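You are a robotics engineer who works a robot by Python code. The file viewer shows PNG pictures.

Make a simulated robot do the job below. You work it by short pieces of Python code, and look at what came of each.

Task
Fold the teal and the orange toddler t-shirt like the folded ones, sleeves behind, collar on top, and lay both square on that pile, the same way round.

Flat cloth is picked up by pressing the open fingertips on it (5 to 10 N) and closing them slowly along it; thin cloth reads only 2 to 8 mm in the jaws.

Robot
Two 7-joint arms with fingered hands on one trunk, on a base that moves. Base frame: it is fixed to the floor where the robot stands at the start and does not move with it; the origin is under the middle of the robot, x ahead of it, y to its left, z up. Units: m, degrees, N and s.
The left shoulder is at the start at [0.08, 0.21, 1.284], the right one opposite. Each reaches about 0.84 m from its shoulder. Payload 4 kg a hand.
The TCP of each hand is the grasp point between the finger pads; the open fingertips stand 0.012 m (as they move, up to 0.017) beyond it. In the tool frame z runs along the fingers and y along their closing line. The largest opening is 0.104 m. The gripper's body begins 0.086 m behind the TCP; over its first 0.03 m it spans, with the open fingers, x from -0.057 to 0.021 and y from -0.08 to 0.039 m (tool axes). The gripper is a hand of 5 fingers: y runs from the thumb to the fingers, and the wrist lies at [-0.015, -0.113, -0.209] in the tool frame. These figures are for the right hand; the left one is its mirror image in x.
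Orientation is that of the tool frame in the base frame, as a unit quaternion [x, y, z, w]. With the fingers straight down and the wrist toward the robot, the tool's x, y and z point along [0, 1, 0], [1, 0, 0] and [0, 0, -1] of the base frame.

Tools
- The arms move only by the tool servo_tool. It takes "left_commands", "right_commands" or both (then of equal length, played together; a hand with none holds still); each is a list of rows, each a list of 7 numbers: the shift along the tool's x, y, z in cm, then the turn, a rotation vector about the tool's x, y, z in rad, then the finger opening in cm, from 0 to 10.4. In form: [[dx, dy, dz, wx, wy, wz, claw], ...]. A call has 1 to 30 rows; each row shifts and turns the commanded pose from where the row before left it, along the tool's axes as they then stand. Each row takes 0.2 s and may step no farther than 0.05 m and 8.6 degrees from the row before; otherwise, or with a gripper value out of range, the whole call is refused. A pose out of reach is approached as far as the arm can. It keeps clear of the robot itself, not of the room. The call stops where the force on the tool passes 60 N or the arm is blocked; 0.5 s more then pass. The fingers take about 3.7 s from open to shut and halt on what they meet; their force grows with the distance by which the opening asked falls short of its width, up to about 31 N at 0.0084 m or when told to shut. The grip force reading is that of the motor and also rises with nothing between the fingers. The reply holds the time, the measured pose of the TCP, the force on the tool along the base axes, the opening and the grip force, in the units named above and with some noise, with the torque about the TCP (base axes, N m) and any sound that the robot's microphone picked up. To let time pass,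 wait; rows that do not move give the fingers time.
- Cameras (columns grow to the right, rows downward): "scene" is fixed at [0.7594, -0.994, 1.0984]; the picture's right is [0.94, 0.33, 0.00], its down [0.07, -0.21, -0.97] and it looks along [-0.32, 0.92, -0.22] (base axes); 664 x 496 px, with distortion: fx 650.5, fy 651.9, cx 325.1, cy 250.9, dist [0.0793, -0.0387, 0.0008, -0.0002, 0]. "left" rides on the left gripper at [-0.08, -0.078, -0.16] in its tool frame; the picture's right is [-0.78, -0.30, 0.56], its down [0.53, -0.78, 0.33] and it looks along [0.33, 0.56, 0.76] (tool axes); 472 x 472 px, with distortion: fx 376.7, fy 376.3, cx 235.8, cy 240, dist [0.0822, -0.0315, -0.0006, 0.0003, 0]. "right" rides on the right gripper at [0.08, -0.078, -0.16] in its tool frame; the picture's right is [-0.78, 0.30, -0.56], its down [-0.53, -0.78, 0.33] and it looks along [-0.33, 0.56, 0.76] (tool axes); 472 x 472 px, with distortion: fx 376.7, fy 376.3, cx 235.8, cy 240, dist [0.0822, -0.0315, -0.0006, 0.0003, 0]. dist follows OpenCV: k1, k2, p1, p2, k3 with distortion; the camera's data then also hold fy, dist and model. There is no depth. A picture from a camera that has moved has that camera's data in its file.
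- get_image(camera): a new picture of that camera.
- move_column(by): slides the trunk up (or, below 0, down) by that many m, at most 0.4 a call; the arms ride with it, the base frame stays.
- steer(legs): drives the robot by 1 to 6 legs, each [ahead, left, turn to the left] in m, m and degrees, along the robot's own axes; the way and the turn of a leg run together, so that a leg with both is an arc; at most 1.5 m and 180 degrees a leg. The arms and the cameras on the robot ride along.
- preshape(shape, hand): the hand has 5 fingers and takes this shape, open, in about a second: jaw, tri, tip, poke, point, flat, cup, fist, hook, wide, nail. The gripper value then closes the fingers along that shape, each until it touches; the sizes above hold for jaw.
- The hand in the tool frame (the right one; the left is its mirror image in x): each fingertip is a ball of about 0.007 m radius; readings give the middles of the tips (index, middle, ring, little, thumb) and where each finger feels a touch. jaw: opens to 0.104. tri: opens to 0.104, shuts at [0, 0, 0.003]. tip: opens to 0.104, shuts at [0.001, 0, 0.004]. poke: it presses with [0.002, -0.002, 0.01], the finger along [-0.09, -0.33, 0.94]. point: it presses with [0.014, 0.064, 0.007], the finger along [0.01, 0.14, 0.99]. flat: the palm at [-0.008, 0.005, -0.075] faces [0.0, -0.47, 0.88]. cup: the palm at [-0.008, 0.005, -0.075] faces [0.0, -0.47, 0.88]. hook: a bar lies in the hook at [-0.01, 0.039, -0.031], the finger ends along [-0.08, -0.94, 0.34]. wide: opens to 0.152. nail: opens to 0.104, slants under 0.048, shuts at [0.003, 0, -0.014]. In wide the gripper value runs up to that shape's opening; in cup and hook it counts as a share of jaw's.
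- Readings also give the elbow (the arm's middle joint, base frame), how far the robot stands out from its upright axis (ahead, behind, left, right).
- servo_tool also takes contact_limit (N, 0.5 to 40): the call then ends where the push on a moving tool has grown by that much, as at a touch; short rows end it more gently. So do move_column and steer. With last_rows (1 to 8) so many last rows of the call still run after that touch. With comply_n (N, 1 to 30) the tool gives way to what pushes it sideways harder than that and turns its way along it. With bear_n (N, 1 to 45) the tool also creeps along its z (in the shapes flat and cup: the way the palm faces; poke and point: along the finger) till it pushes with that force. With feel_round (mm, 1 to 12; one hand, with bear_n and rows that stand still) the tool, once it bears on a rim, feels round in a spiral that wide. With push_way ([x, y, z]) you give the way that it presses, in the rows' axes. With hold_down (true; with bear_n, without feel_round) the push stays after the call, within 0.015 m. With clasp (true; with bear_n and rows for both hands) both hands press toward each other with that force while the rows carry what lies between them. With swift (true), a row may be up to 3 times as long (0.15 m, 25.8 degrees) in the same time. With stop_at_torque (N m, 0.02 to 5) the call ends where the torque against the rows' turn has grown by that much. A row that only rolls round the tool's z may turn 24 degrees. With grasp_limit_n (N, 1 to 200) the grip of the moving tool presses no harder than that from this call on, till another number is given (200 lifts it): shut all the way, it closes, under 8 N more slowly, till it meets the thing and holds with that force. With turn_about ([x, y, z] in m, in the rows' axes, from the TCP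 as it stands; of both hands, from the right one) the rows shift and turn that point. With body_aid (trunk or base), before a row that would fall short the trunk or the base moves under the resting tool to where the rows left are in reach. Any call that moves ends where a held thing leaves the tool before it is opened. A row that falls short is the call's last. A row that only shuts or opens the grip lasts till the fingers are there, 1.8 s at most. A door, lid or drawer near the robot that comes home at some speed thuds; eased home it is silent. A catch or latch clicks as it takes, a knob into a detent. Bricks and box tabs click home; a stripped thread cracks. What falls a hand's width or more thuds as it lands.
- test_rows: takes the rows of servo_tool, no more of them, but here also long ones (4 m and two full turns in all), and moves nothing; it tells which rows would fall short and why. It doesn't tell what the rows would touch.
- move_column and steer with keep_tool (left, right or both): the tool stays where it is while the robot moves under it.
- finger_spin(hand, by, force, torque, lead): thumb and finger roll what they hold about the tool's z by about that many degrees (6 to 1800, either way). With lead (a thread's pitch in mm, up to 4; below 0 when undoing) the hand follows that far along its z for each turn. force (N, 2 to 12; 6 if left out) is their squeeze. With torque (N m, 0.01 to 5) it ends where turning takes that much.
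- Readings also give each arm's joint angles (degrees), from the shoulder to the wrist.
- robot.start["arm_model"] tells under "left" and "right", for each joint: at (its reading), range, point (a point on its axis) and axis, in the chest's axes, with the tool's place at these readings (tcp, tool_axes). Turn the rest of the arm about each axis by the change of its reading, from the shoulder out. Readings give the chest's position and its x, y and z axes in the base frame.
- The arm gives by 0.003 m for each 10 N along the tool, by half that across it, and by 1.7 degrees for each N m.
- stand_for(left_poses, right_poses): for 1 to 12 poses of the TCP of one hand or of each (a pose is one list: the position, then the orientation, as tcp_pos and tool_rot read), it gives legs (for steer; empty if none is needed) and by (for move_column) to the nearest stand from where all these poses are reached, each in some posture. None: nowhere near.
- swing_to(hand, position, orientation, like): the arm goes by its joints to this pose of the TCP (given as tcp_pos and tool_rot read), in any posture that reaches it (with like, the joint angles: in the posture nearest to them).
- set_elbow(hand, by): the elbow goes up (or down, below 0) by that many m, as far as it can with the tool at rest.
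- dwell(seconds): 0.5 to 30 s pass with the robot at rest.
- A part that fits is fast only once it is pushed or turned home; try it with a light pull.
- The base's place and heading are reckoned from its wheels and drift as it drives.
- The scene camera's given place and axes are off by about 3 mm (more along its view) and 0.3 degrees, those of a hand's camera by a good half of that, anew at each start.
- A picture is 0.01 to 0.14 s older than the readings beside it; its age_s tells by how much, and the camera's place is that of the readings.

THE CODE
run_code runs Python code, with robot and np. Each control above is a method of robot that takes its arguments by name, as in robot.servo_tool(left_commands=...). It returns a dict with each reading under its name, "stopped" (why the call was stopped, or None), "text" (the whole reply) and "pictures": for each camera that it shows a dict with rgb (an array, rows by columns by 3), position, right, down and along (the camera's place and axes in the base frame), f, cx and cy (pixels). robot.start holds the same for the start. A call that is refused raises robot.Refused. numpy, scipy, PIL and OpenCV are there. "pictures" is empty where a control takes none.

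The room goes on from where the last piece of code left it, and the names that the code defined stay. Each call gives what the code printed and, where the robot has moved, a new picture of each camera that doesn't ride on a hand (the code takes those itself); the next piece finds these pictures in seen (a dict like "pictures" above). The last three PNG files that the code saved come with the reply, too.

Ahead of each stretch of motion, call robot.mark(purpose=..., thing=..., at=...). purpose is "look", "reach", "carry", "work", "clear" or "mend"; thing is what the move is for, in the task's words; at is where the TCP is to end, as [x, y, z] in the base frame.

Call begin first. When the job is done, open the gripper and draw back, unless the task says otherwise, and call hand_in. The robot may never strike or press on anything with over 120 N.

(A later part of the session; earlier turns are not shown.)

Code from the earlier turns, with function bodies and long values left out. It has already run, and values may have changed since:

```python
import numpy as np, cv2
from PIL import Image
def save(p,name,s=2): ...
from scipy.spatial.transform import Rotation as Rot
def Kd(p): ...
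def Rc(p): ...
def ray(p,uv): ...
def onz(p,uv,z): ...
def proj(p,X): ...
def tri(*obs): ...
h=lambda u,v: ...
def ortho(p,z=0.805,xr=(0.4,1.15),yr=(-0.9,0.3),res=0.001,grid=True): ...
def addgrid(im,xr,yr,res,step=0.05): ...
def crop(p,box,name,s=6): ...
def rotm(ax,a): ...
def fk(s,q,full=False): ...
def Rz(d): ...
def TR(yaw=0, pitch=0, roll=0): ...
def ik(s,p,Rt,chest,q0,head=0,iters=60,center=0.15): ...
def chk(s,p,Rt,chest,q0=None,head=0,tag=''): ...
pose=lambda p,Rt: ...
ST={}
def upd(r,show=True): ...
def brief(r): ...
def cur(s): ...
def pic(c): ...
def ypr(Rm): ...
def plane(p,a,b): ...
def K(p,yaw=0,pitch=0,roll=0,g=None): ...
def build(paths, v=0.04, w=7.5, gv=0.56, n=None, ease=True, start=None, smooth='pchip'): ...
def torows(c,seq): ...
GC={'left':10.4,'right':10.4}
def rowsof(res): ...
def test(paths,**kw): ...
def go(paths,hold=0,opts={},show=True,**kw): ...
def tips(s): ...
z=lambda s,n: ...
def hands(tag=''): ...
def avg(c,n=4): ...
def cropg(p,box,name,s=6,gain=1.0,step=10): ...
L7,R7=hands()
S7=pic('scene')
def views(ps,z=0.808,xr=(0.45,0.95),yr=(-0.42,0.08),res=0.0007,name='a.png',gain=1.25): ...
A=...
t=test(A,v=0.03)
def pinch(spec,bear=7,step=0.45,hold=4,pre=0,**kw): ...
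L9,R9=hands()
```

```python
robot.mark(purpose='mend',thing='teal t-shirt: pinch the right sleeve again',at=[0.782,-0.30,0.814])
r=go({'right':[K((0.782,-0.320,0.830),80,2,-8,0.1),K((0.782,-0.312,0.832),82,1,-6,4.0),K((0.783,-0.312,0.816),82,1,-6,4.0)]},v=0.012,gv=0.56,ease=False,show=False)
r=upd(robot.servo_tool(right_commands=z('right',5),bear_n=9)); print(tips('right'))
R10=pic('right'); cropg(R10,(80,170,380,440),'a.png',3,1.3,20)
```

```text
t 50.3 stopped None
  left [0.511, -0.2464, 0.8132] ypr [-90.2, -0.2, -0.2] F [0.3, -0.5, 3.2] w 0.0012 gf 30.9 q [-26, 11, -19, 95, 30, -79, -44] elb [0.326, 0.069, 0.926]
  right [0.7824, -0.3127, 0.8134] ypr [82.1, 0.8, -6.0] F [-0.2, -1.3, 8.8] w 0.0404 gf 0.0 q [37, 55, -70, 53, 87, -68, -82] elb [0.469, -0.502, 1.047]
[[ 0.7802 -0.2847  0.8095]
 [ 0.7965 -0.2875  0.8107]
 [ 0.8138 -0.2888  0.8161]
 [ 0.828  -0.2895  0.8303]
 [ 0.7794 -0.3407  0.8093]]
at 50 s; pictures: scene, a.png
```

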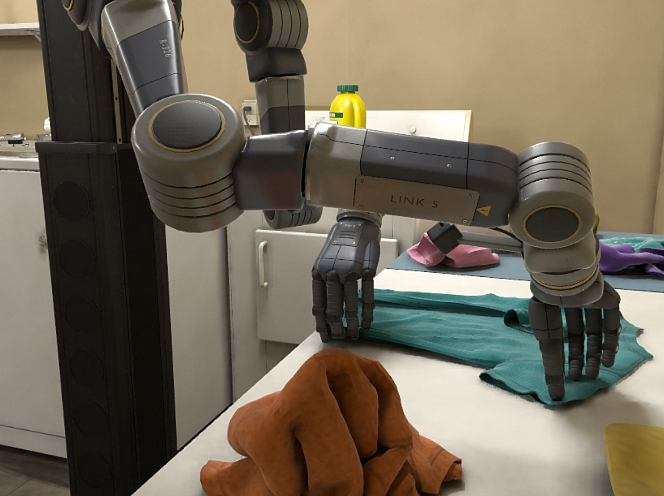

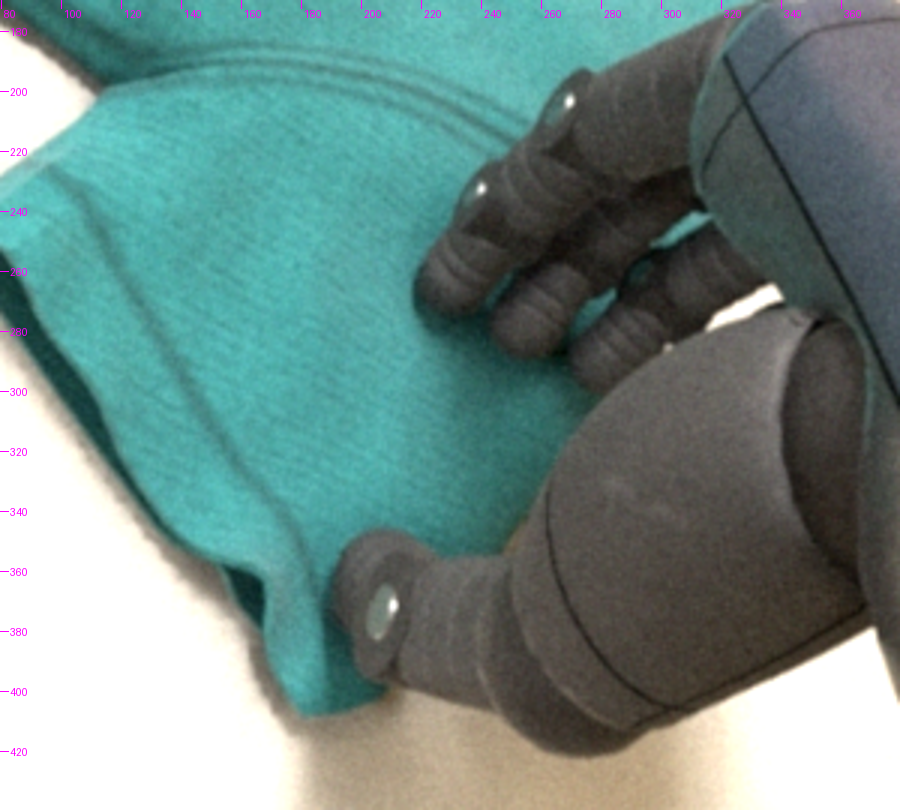

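```python
r=pinch({'right':1},bear=9,step=0.35); print(tips('right'))
L9,R9=hands(); S9=pic('scene'); views([R9,S9],xr=(0.45,0.95),yr=(-0.45,0.0))
```

```text
t 53.6 stopped None
  left [0.511, -0.2464, 0.8132] ypr [-90.2, -0.2, -0.3] F [-0.5, -0.7, 3.2] w 0.0012 gf 30.9 q [-26, 11, -19, 95, 30, -79, -44] elb [0.326, 0.069, 0.926]
  right [0.7857, -0.2945, 0.8126] ypr [82.1, 1.1, -5.9] F [0.6, -0.3, 9.1] w 0.0036 gf 31.1 q [35, 55, -70, 53, 87, -67, -81] elb [0.474, -0.494, 1.046]
['left_touch: [[-0.0102, 0.0149, 0.0129], -, -, -, -]']
[[ 0.7768 -0.2869  0.8089]
 [ 0.7996 -0.2853  0.81  ]
 [ 0.8146 -0.2939  0.8149]
 [ 0.8281 -0.2929  0.8299]
 [ 0.7879 -0.2928  0.8151]]
at 54 s; pictures: scene, hands.png, a.png
```

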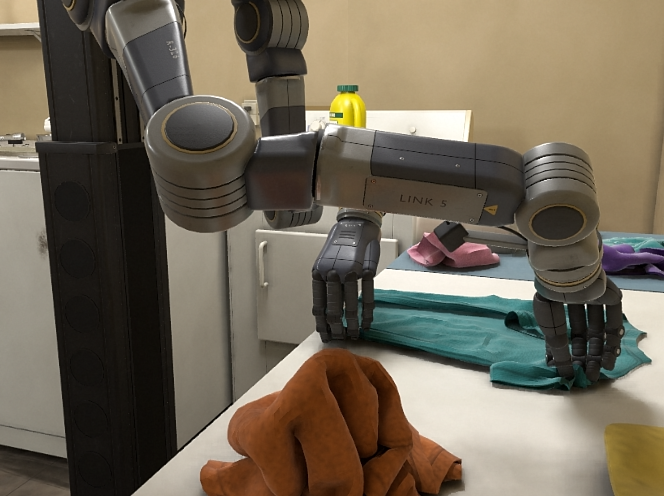

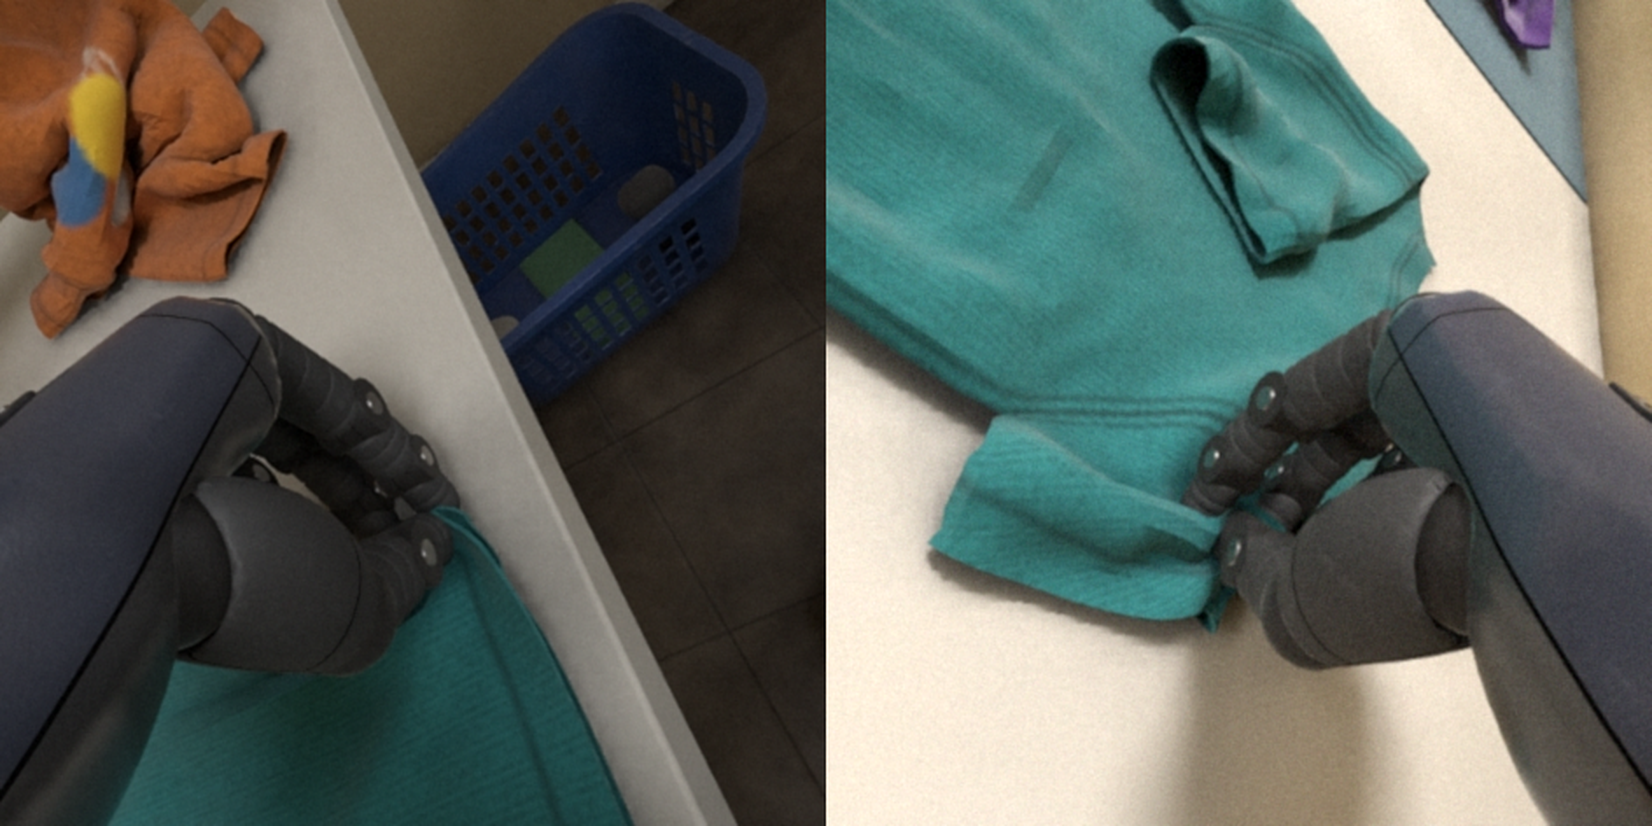

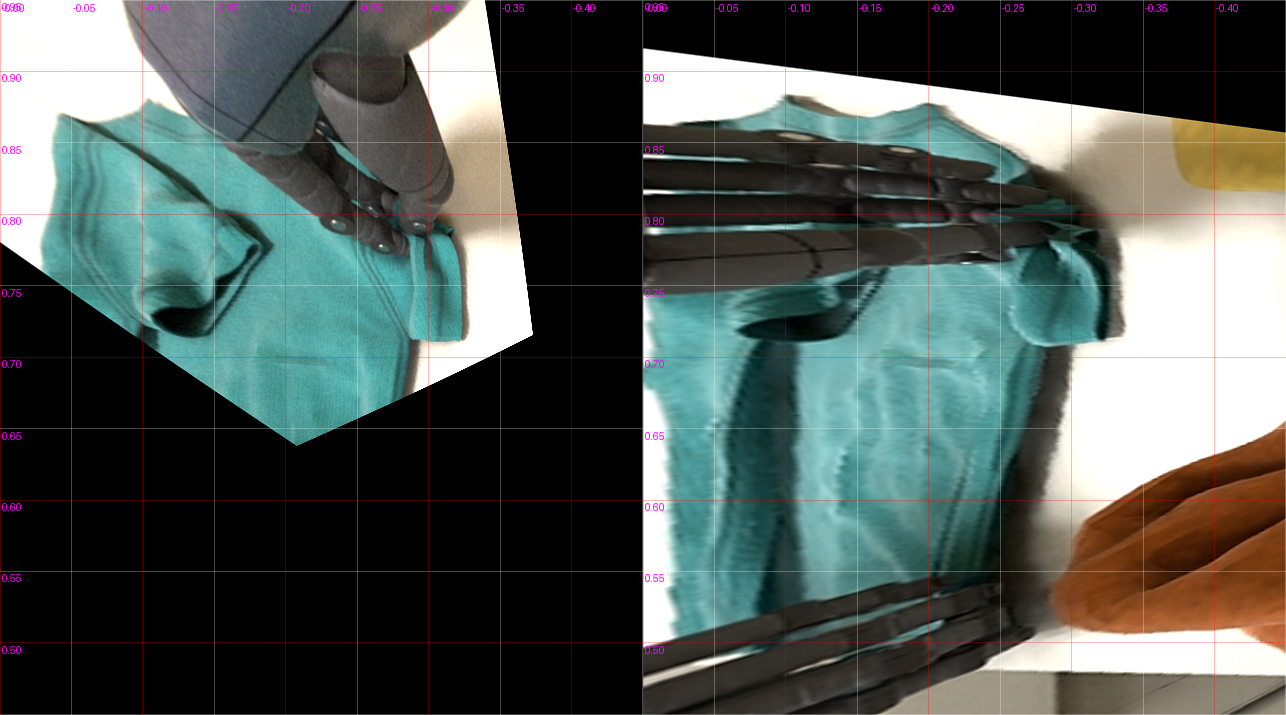

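```python
robot.mark(purpose='work',thing='teal t-shirt: fold the right side in',at=[0.79,-0.16,0.835])
F={'left':[K((0.512,-0.238,0.846),-91,2,0),K((0.514,-0.207,0.869),-93,9,0)],
   'right':[K((0.787,-0.275,0.862),83,-2,-7),K((0.790,-0.228,0.893),86,-12,-8)]}
r=go(F,v=0.014)
L9,R9=hands(); S9=pic('scene'); cropg(S9,(305,215,664,420),'b.png',4,1.3,20)
```

```text
t 56.8 stopped None
  left [0.5149, -0.2066, 0.8673] ypr [-92.9, 8.8, 0.1] F [0.6, -1.0, -1.2] w 0.0011 gf 30.7 q [-18, 7, -13, 106, 40, -87, -54] elb [0.305, 0.079, 0.924]
  right [0.789, -0.2284, 0.887] ypr [85.8, -12.4, -7.8] F [-0.3, -0.9, -0.5] w 0.0019 gf 31.3 q [25, 66, -74, 62, 78, -72, -58] elb [0.527, -0.472, 1.098]
   err left [ 0.0009  0.0004 -0.0017]
   err right [-0.001  -0.0004 -0.006 ]
left joints allow a turn about the tool's z of: [180.0, -120.0]
right joints allow a turn about the tool's z of: [200.0, -60.0]
at 57 s; pictures: scene, hands.png, b.png
```

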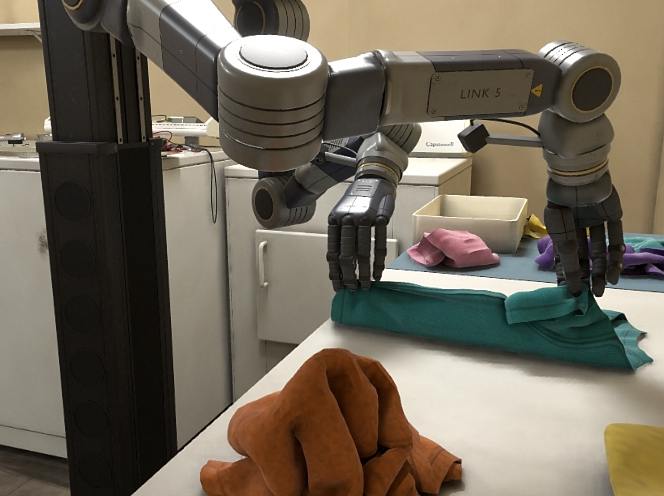

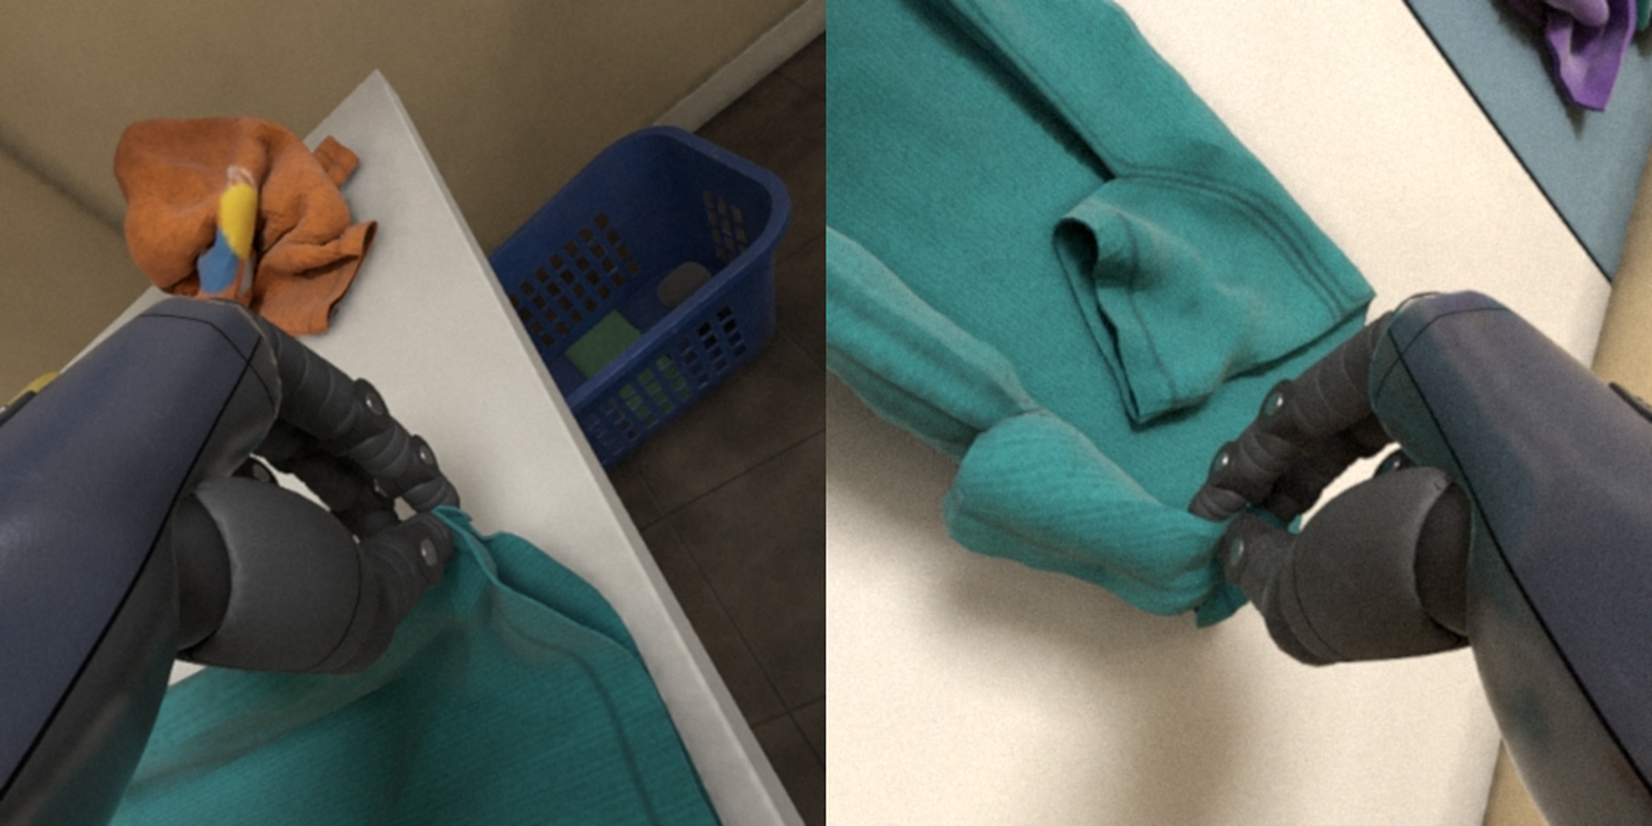

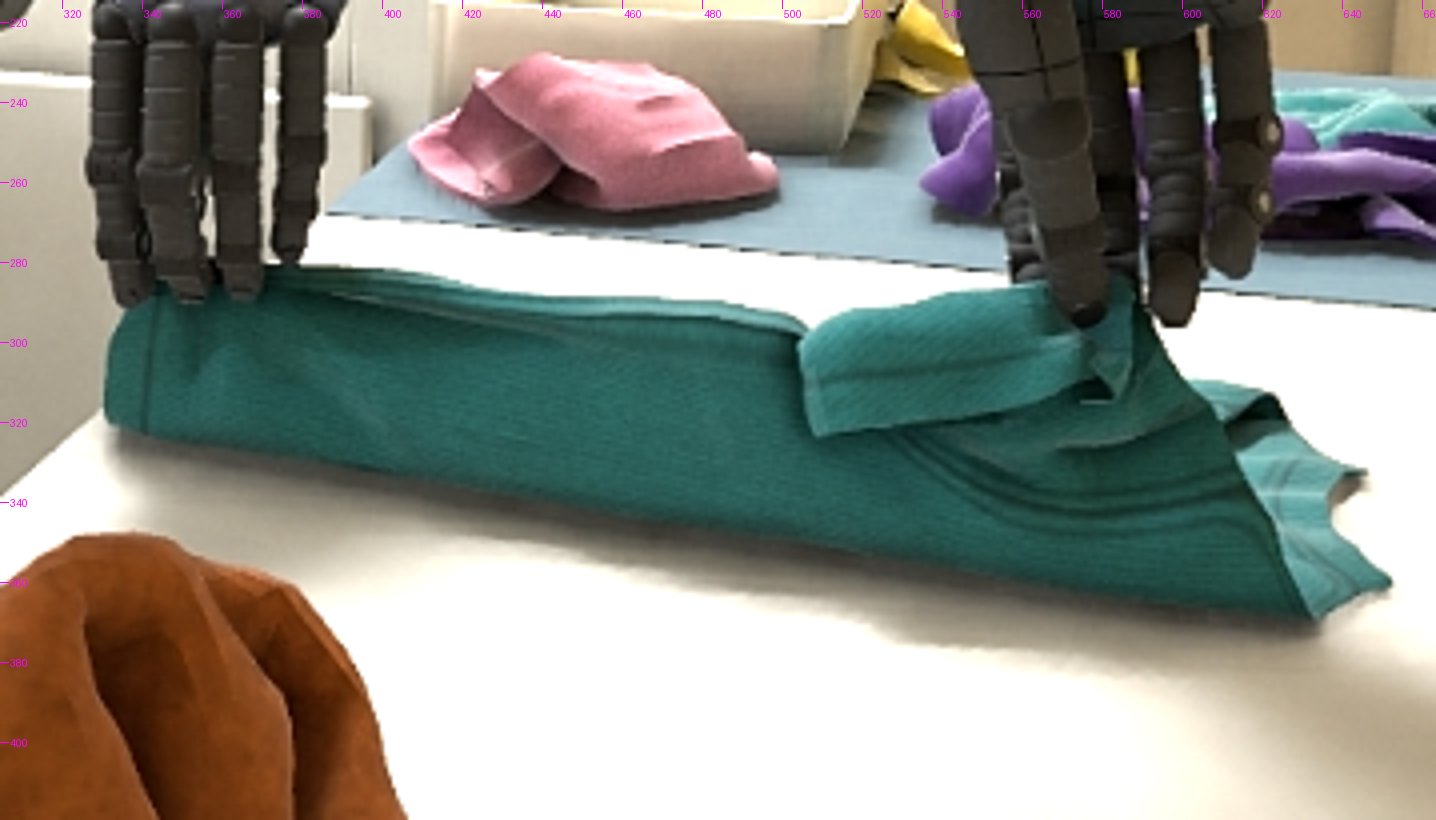

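```python
F={'left':[K((0.515,-0.203,0.852),-93,25,0),K((0.515,-0.188,0.836),-93,35,0),K((0.515,-0.169,0.826),-93,38,0)],
   'right':[K((0.791,-0.205,0.876),87,-24,-8),K((0.792,-0.180,0.858),87,-34,-9),K((0.793,-0.156,0.840),87,-40,-10)]}
t=test(F,v=0.012,w=6)
if 'every row is in reach' in t['text']:
    r=go(F,v=0.012,w=6)
    L9,R9=hands(); S9=pic('scene'); cropg(S9,(305,215,664,420),'b.png',4,1.3,20); views([L9,R9],0.812,xr=(0.45,0.95),yr=(-0.35,0.05))
```

```text
10 rows: every row is in reach
left fingertips at the last pose, as now bent (base frame): [[0.508, -0.183, 0.831], [0.525, -0.177, 0.827], [0.543, -0.173, 0.826], [0.558, -0.168, 0.838], [0.513, -0.17, 0.828]]
right fingertips at the last pose, as now bent (base frame): [[0.787, -0.154, 0.832], [0.806, -0.15, 0.83], [0.821, -0.153, 0.841], [0.834, -0.142, 0.851], [0.797, -0.153, 0.84]]
t 59.6 stopped None
  left [0.5151, -0.169, 0.826] ypr [-92.8, 38.0, -0.2] F [1.1, -2.7, 0.4] w 0.001 gf 31.3 q [-6, -5, -1, 90, 75, -85, -93] elb [0.241, 0.085, 0.927]
  right [0.7925, -0.1558, 0.8396] ypr [86.9, -40.1, -10.5] F [0.6, 0.4, -1.7] w 0.0018 gf 31.1 q [-6, 72, -85, 37, 66, -75, -47] elb [0.572, -0.328, 1.128]
   err left [0.0001 0.     0.    ]
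   err right [-0.0005  0.0002 -0.0004]
left joints allow a turn about the tool's z of: [250.0, -100.0]
right joints allow a turn about the tool's z of: [130.0, -20.0]
at 60 s; pictures: scene, hands.png, b.png, a.png
```

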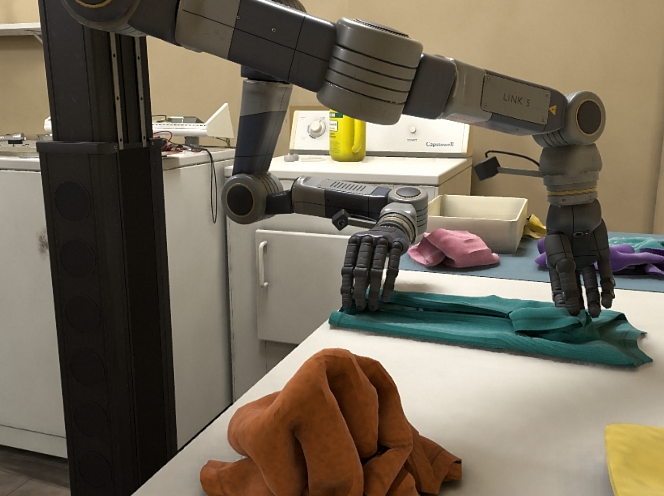

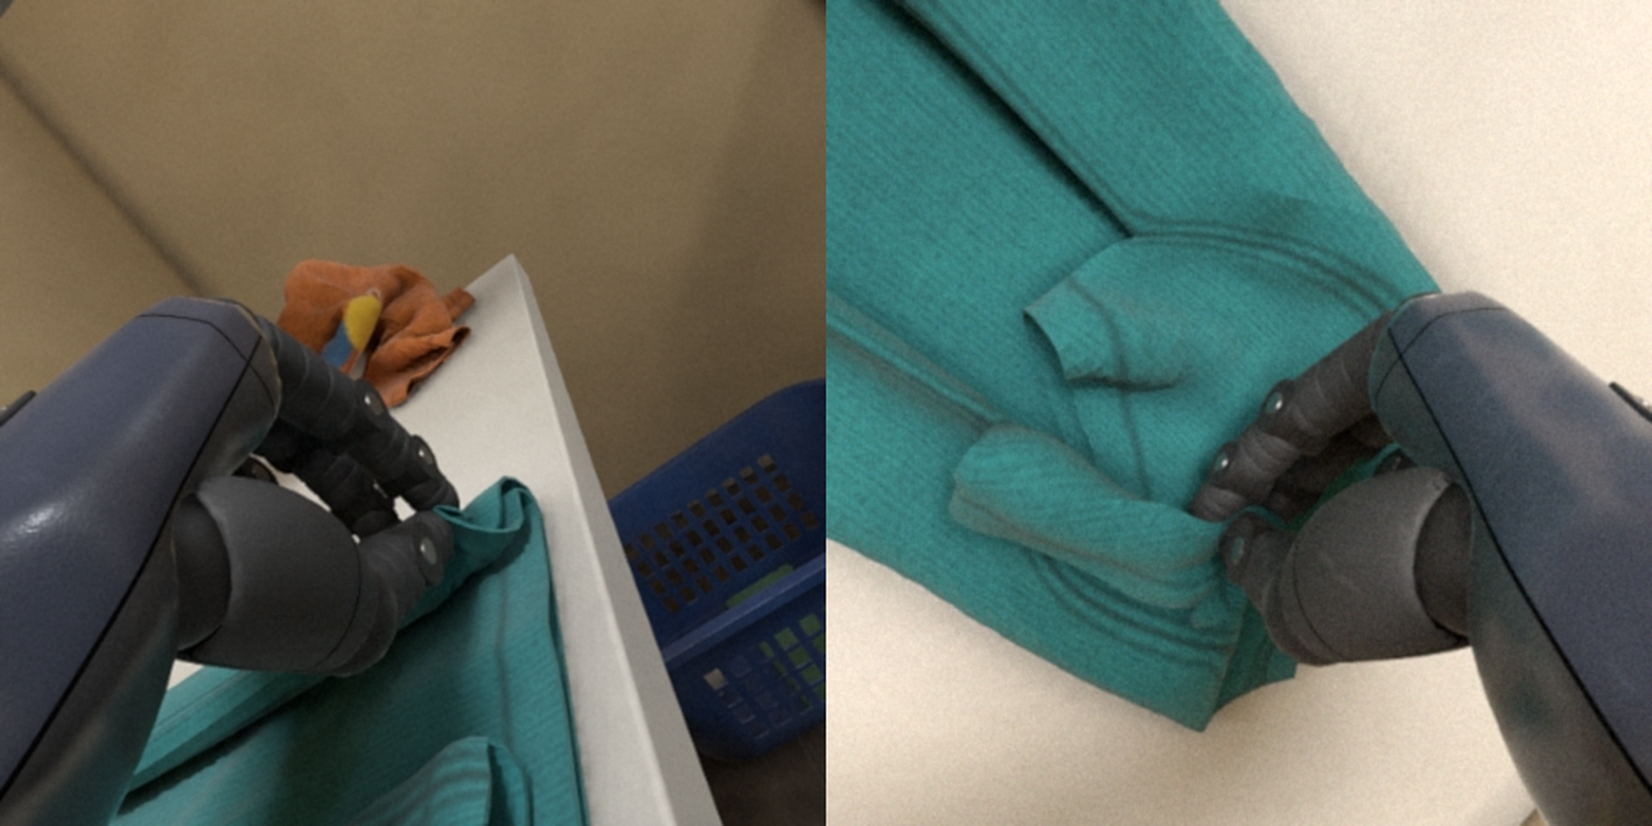

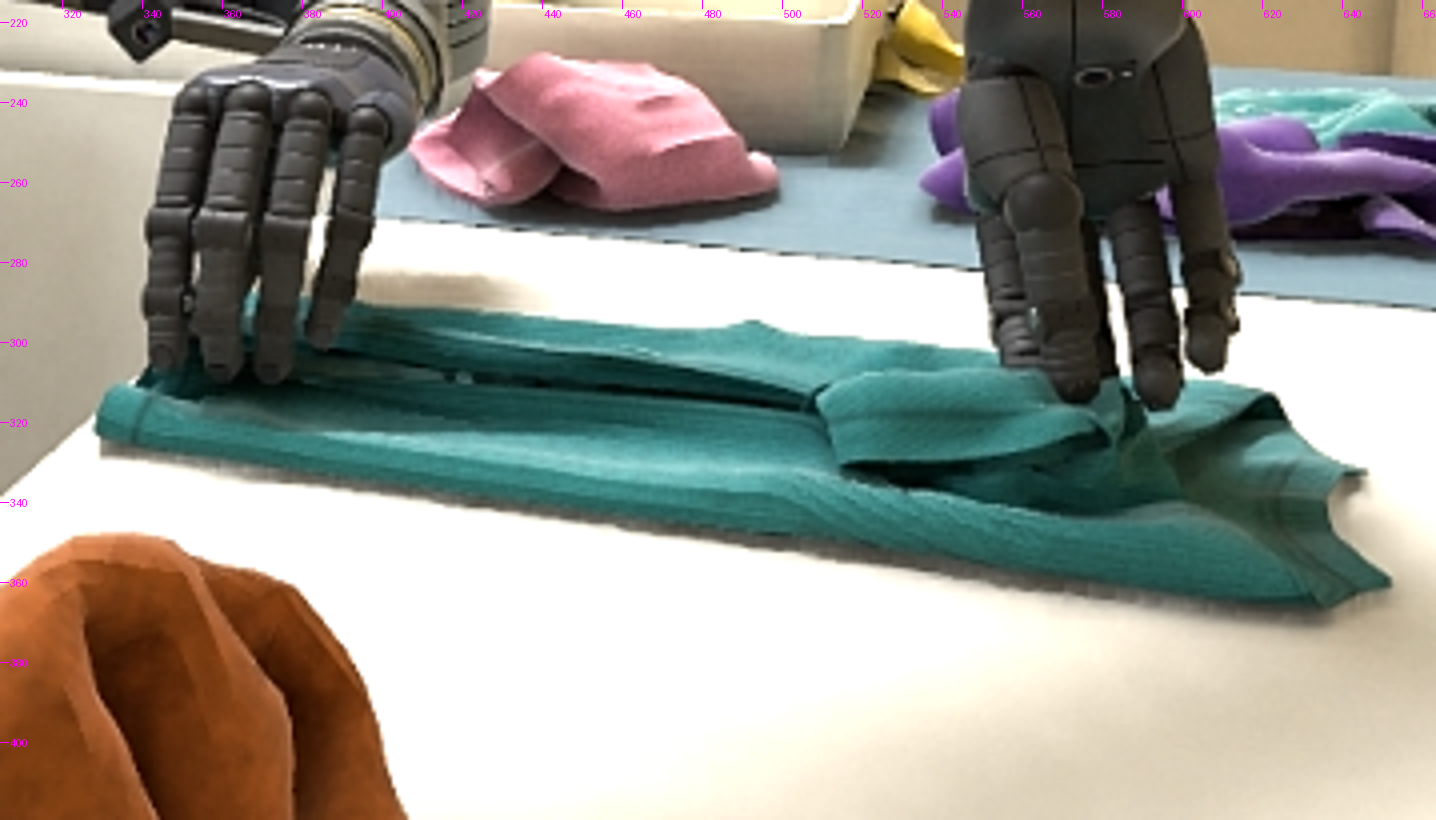

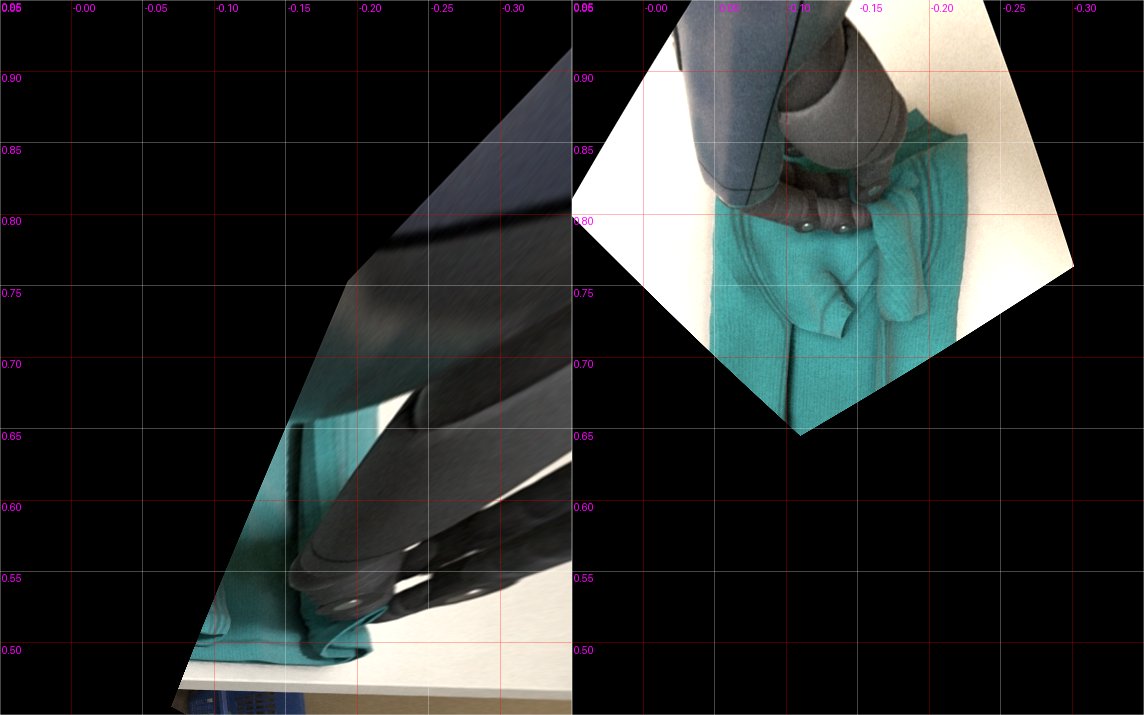

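```python
robot.mark(purpose='clear',thing='teal t-shirt: let go and stroke the right flap',at=[0.74,-0.2,0.96])
F={'left':[K((0.515,-0.163,0.828),-93,30,0,1.5),K((0.515,-0.146,0.826),-93,10,0,2.2),K((0.515,-0.124,0.826),-93,-9,0,2.4),K((0.52,-0.08,0.875),-85,-8,0,3.0),K((0.60,-0.02,0.97),-50,0,0,3.5)],
   'right':[K((0.793,-0.145,0.841),87,-30,-10,1.5),K((0.792,-0.124,0.838),87,-12,-10,2.2),K((0.790,-0.095,0.838),87,3,-10,2.4),K((0.785,-0.095,0.885),80,3,-8,3.0),K((0.72,-0.22,0.98),50,0,0,3.5)]}
t=test(F,v=0.025,gv=0.5,w=7)
if 'every row is in reach' in t['text']:
    r=go(F,v=0.025,gv=0.5,w=7)
    L9,R9=hands(); S9=pic('scene'); cropg(S9,(305,215,664,420),'b.png',4,1.3,20); views([L9,R9],0.812,xr=(0.45,0.95),yr=(-0.35,0.05))
```

```text
20 rows: every row is in reach
left fingertips at the last pose, as now bent (base frame): [[0.604, -0.035, 0.965], [0.612, -0.018, 0.967], [0.622, -0.004, 0.969], [0.635, 0.004, 0.982], [0.599, -0.023, 0.971]]
right fingertips at the last pose, as now bent (base frame): [[0.721, -0.212, 0.977], [0.738, -0.219, 0.975], [0.744, -0.237, 0.979], [0.757, -0.245, 0.992], [0.726, -0.221, 0.982]]
t 65.1 stopped None
  left [0.5991, -0.021, 0.9698] ypr [-50.1, 0.0, 0.1] F [1.0, -1.5, -1.3] w 0.0339 gf 0.0 q [-4, 18, 4, 123, 29, -112, -32] elb [0.363, 0.073, 0.933]
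  right [0.7207, -0.2209, 0.9805] ypr [50.1, -0.1, 0.2] F [0.0, -0.4, -0.1] w 0.032 gf 0.0 q [41, 63, -71, 96, 66, -73, -5] elb [0.474, -0.528, 1.081]
   err left [-0.0009 -0.001  -0.0002]
   err right [ 0.0007 -0.0009  0.0005]
left joints allow a turn about the tool's z of: [200.0, -250.0]
right joints allow a turn about the tool's z of: [180.0, -160.0]
at 65 s; pictures: scene, hands.png, b.png, a.png
```

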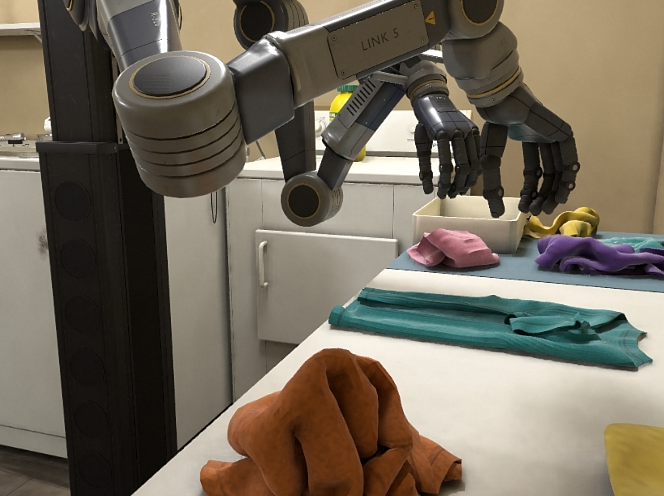

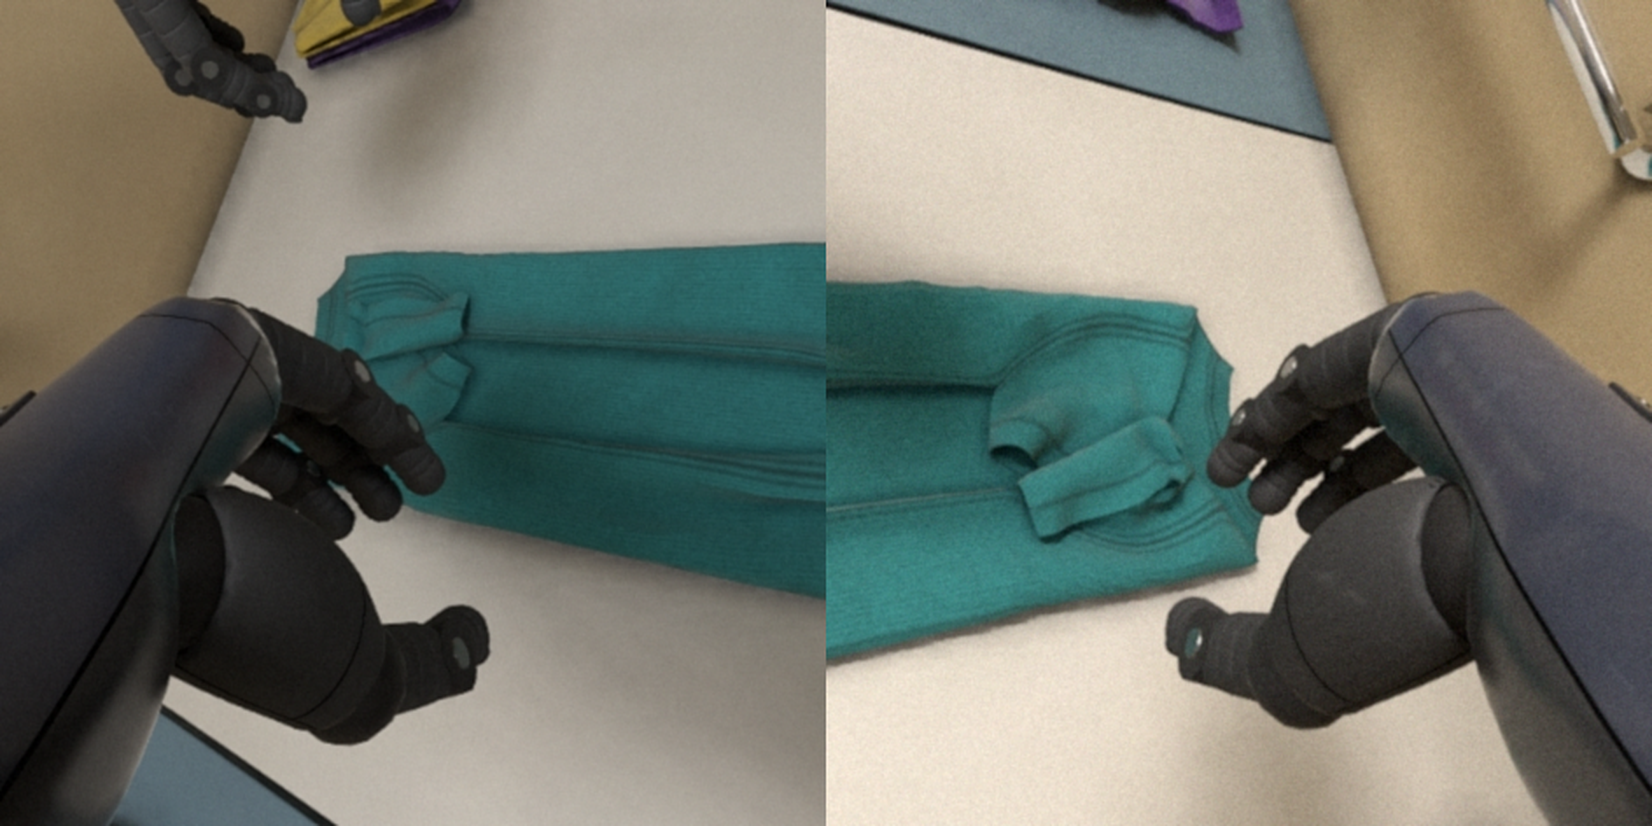

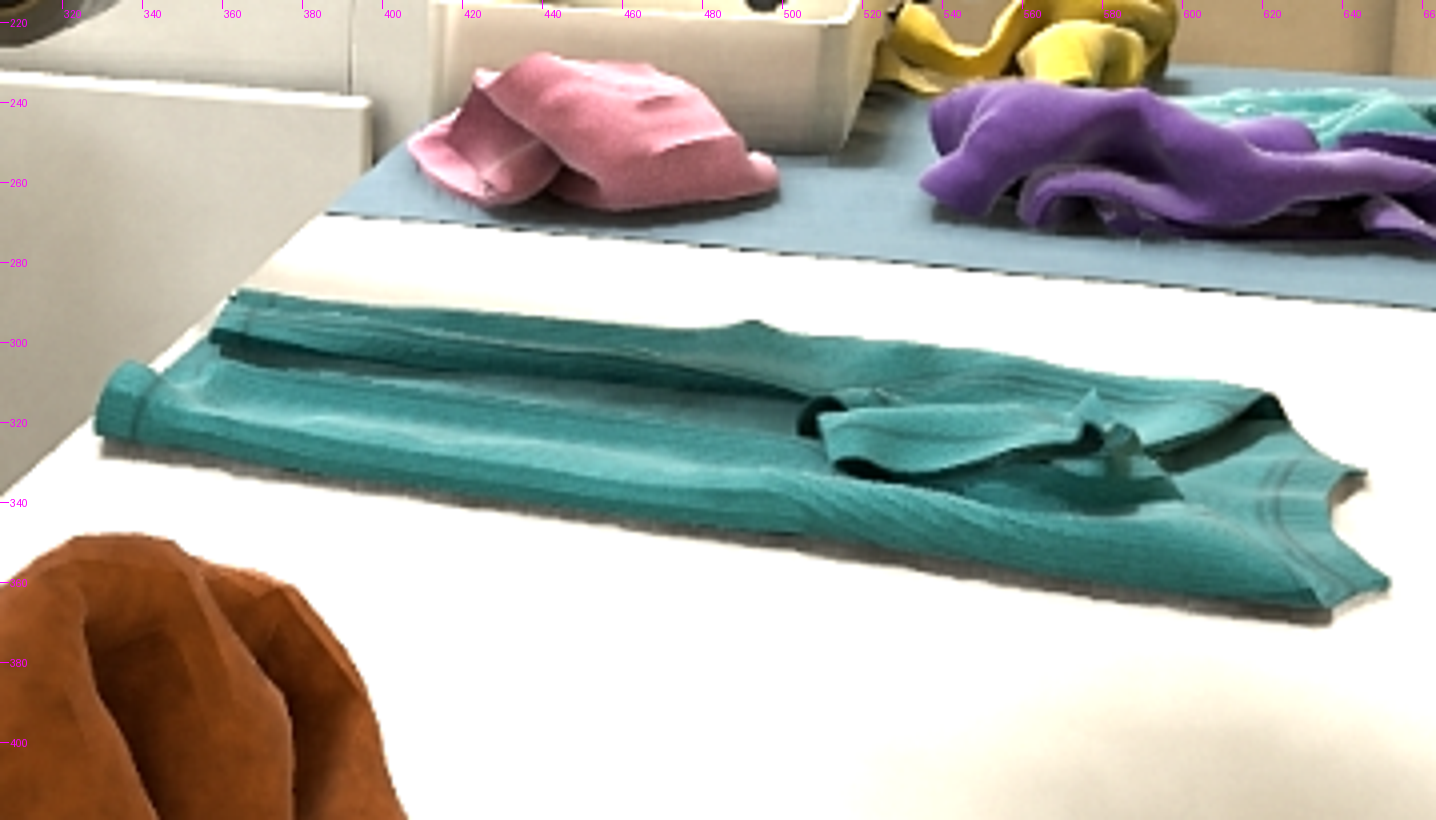

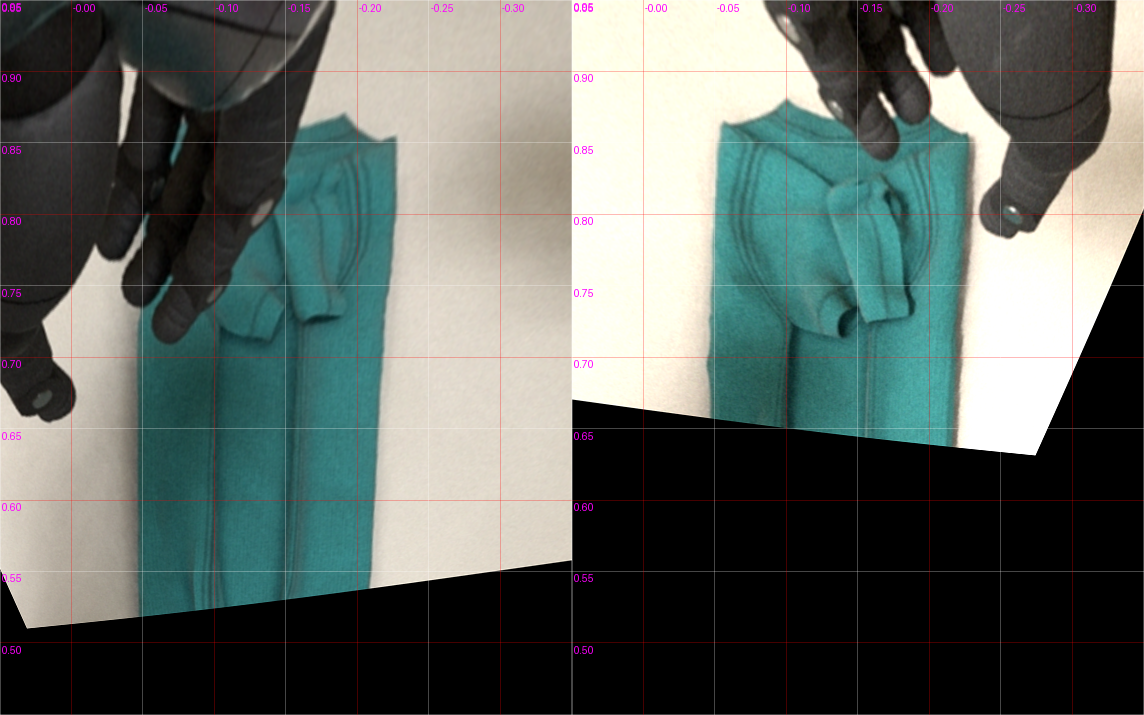

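```python
def Ry(d): return Rot.from_euler('y',d,degrees=True).as_matrix()
def KR(p,Rm,g=None): return (np.array(p,float),Rm,g)
def tcp_for(Rm,tip,local):  # TCP so that a point given in the tool frame lies at tip
    return np.array(tip,float)-Rm@np.array(local,float)
RL,RR=TR(-20,30,0),TR(20,30,0)
def fing(g): return [0,g/200+0.007,0.004]
yl,yr=-0.068,-0.192
def fold_keys(Rm,y,dy=0):
    ks=[]
    for (x,zz,th,f) in [(0.50,0.875,5,0.1),(0.56,0.925,15,0.3),(0.635,0.952,30,0.5),(0.715,0.915,48,0.75),(0.787,0.848,62,1)]:
        ks.append(KR((x,y+dy*f,zz),Ry(th)@Rm,0))
    return ks
A={'left':[KR(tcp_for(RL,(0.514,yl,0.86),fing(5)),RL,5),KR(tcp_for(RL,(0.514,yl,0.813),fing(5)),RL,5),KR(tcp_for(RL,(0.476,yl,0.813),fing(5)),RL,5)]+fold_keys(RL,yl,-0.008),
   'right':[KR(tcp_for(RR,(0.512,yr,0.86),fing(5)),RR,5),KR(tcp_for(RR,(0.512,yr,0.813),fing(5)),RR,5),KR(tcp_for(RR,(0.474,yr,0.813),fing(5)),RR,5)]+fold_keys(RR,yr,-0.012)}
test(A,gv=5);
print(ypr(Ry(62)@RL))
```

```text
24 rows: right hand would fall short: row 6, 7, 8, 9, 10, 11, 22, 23, 24 (row 6: joint 3 at its end (1 is at the shoulder); short by 0.015 m and 3.0 degrees; another posture of the arm reaches the last pose; with body_aid the robot looks for a place from which the rows are in reach)
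left fingertips at the last pose, as now bent (base frame): [[0.804, -0.089, 0.836], [0.807, -0.073, 0.83], [0.813, -0.057, 0.828], [0.822, -0.041, 0.833], [0.765, -0.069, 0.858]]
right fingertips at the last pose, as now bent (base frame): [[0.804, -0.191, 0.835], [0.807, -0.207, 0.83], [0.812, -0.224, 0.827], [0.823, -0.239, 0.832], [0.765, -0.212, 0.857]]
[-19.8, -28.9, -20.2]
at 65 s; pictures: scene
```

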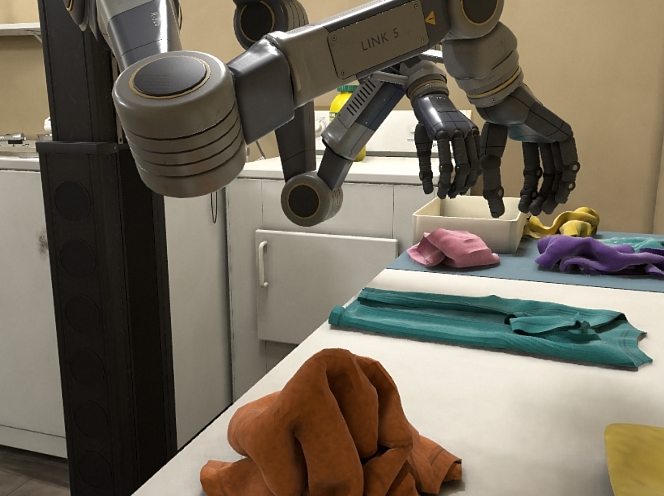

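```python
ch=np.array(ST['chest position'])
pR=tcp_for(RR,(0.52,yr-0.01,0.90),fing(5)); pL=tcp_for(RL,(0.52,yl+0.01,0.90),fing(5))
q=chk('left',pL,RL,ch,ST['left_joint angles'])
qq=chk('right',pR,RR,ch,q)
q2=qq
for k in A['right']: q2=chk('right',k[0],k[1],ch,q2)
print(cur('right')[0],pR)
```

```text
left [ 0.492 -0.048  0.887] q [ -7. -58. -12. 130.  16.  -6. -28.] err 0.000 marg 8 elb [0.03 0.12 1.08] wr [0.31 0.04 1.01]
 right [ 0.492 -0.212  0.887] q [ -8. -58. -12. 130.  12.  -6. -24.] err 0.000 marg 8 elb [ 0.03 -0.38  1.08] wr [ 0.31 -0.3   1.01]
 right [ 0.484 -0.202  0.847] q [ -8. -56. -13. 121.  13.   1. -24.] err 0.000 marg 10 elb [ 0.03 -0.38  1.07] wr [ 0.3  -0.29  0.97]
 right [ 0.484 -0.202  0.8  ] q [-11. -52. -12. 112.  16.   7. -25.] err 0.000 marg 14 elb [ 0.05 -0.39  1.05] wr [ 0.3  -0.29  0.92]
 right [ 0.446 -0.202  0.8  ] q [-14. -58. -14. 111.  23.  14. -33.] err 0.000 marg 8 elb [ 0.03 -0.41  1.08] wr [ 0.26 -0.29  0.92]
 right [ 0.5   -0.193  0.875] q [  2. -54. -19. 129.  10. -17. -26.] err 0.000 marg 12 elb [ 0.04 -0.34  1.06] wr [ 0.33 -0.28  1.02]
 right [ 0.56  -0.196  0.925] q [ 17. -27. -32. 135.   0. -61. -11.] err 0.000 marg 12 elb [ 0.14 -0.31  0.96] wr [ 0.41 -0.28  1.09]
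 right [ 0.635 -0.198  0.952] q [ 30.  20. -49. 120.  19. -92.  17.] err 0.000 marg 23 elb [ 0.36 -0.4   0.94] wr [ 0.54 -0.28  1.15]
 right [ 0.715 -0.201  0.915] q [ 31.  50. -62.  87.  50. -84.  28.] err 0.000 marg 31 elb [ 0.47 -0.47  1.03] wr [ 0.68 -0.28  1.14]
 right [ 0.787 -0.204  0.848] q [ 13.  62. -62.  42.  67. -76.  11.] err 0.000 marg 39 elb [ 0.54 -0.42  1.08] wr [ 0.81 -0.29  1.07]
[ 0.7207 -0.2209  0.9805] [ 0.49207909 -0.21216238  0.8874641 ]
at 65 s; pictures: none, as the robot has not moved
```

```python
def simswing(s,q1,n=8,q0=None):
    q0=np.array(ST[s+'_joint angles'] if q0 is None else q0); ch=np.array(ST['chest position']); C=Rz(ST['robot x, y, heading'][2])
    for t in np.linspace(0,1,n):
        x,Rm,pts,_=fk(s,q0+(np.array(q1)-q0)*t,True); print(round(t,2),(C@x+ch).round(3),ypr(C@Rm),'elb',(C@pts[3]+ch).round(2),'wr',(C@pts[5]+ch).round(2))
simswing('right',qq)
```

```text
0.0 [ 0.719 -0.22   0.983] [50.0, 0.0, 0.1] elb [ 0.47 -0.53  1.08] wr [ 0.66 -0.32  1.19]
0.14 [ 0.704 -0.123  0.996] [52.4, 18.0, 6.0] elb [ 0.45 -0.47  1.01] wr [ 0.63 -0.28  1.16]
0.29 [ 0.684 -0.065  1.013] [46.7, 32.3, 13.5] elb [ 0.4  -0.41  0.95] wr [ 0.59 -0.26  1.12]
0.43 [ 0.664 -0.047  1.016] [34.3, 40.2, 22.7] elb [ 0.32 -0.37  0.93] wr [ 0.55 -0.24  1.09]
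0.57 [ 0.64  -0.059  0.994] [21.1, 41.4, 28.7] elb [ 0.24 -0.34  0.93] wr [ 0.49 -0.24  1.05]
0.71 [ 0.603 -0.094  0.953] [13.3, 38.6, 26.5] elb [ 0.15 -0.33  0.96] wr [ 0.43 -0.24  1.02]
0.86 [ 0.55  -0.148  0.911] [12.9, 34.6, 16.0] elb [ 0.08 -0.35  1.01] wr [ 0.37 -0.26  1.01]
1.0 [ 0.492 -0.213  0.887] [19.9, 30.0, 0.0] elb [ 0.03 -0.38  1.08] wr [ 0.31 -0.3   1.01]
at 65 s; pictures: none, as the robot has not moved
```

```python
robot.mark(purpose='reach',thing='teal t-shirt: hem',at=[0.485,-0.13,0.80])
r=upd(robot.set_elbow(hand='right',by=-0.12))
test(A,gv=5);
```

```text
t 66.9 stopped None
  left [0.599, -0.0201, 0.9693] ypr [-50.1, 0.0, 0.1] F [0.0, -1.4, -1.5] w 0.0339 gf 0.0 q [-4, 18, 4, 123, 29, -112, -32] elb [0.362, 0.073, 0.932]
  right [0.7207, -0.2206, 0.9802] ypr [50.1, -0.1, 0.3] F [0.4, 0.8, 0.0] w 0.032 gf 0.0 q [10, 38, -18, 96, 36, -100, -26] elb [0.455, -0.376, 0.976]
24 rows: every row is in reach
left fingertips at the last pose, as now bent (base frame): [[0.804, -0.09, 0.836], [0.807, -0.074, 0.831], [0.813, -0.058, 0.828], [0.822, -0.042, 0.833], [0.765, -0.07, 0.859]]
right fingertips at the last pose, as now bent (base frame): [[0.804, -0.192, 0.835], [0.807, -0.208, 0.83], [0.812, -0.224, 0.827], [0.823, -0.24, 0.832], [0.765, -0.212, 0.858]]
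at 67 s; pictures: scene
```

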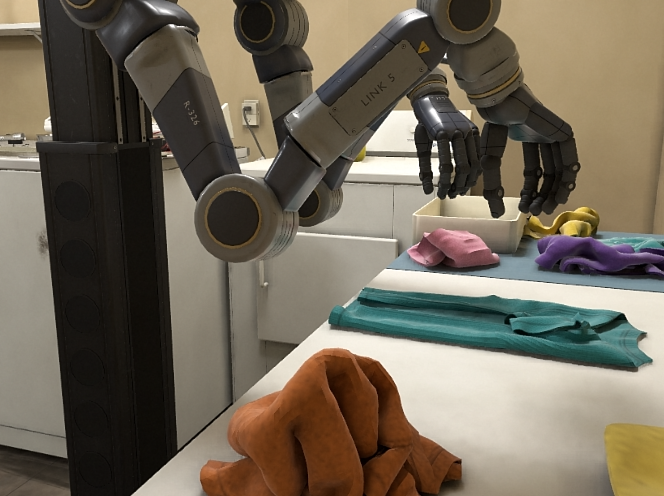

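```python
r=go({s:A[s][:1] for s in A},v=0.035)
print(tips('left'),tips('right'))
L9,R9=hands(); views([L9,R9],0.806,xr=(0.42,0.70),yr=(-0.28,0.02),res=0.0004)
```

```text
t 70.1 stopped None
  left [0.4877, -0.0584, 0.8477] ypr [-19.9, 30.0, -0.2] F [-0.3, -0.9, -1.7] w 0.0483 gf 0.2 q [-8, -55, -13, 122, 22, -1, -34] elb [0.034, 0.119, 1.069]
  right [0.4848, -0.2013, 0.8478] ypr [20.1, 30.0, -0.4] F [1.0, -0.9, -0.4] w 0.0472 gf 0.1 q [-7, -56, -14, 122, 34, 0, -47] elb [0.03, -0.375, 1.072]
   err left [ 0.0016 -0.0006  0.0002]
   err right [0.0007 0.0009 0.0003]
left joints allow a turn about the tool's z of: [150.0, -30.0]
right joints allow a turn about the tool's z of: [30.0, -150.0]
[[ 0.5133 -0.0743  0.8602]
 [ 0.5201 -0.0573  0.86  ]
 [ 0.5231 -0.042   0.8634]
 [ 0.5257 -0.0262  0.8755]
 [ 0.4634 -0.0485  0.8289]] [[ 0.5099 -0.1852  0.8591]
 [ 0.5159 -0.2017  0.8602]
 [ 0.5213 -0.2169  0.8637]
 [ 0.5208 -0.2327  0.8754]
 [ 0.4601 -0.2095  0.8288]]
at 70 s; pictures: scene, hands.png, a.png
```

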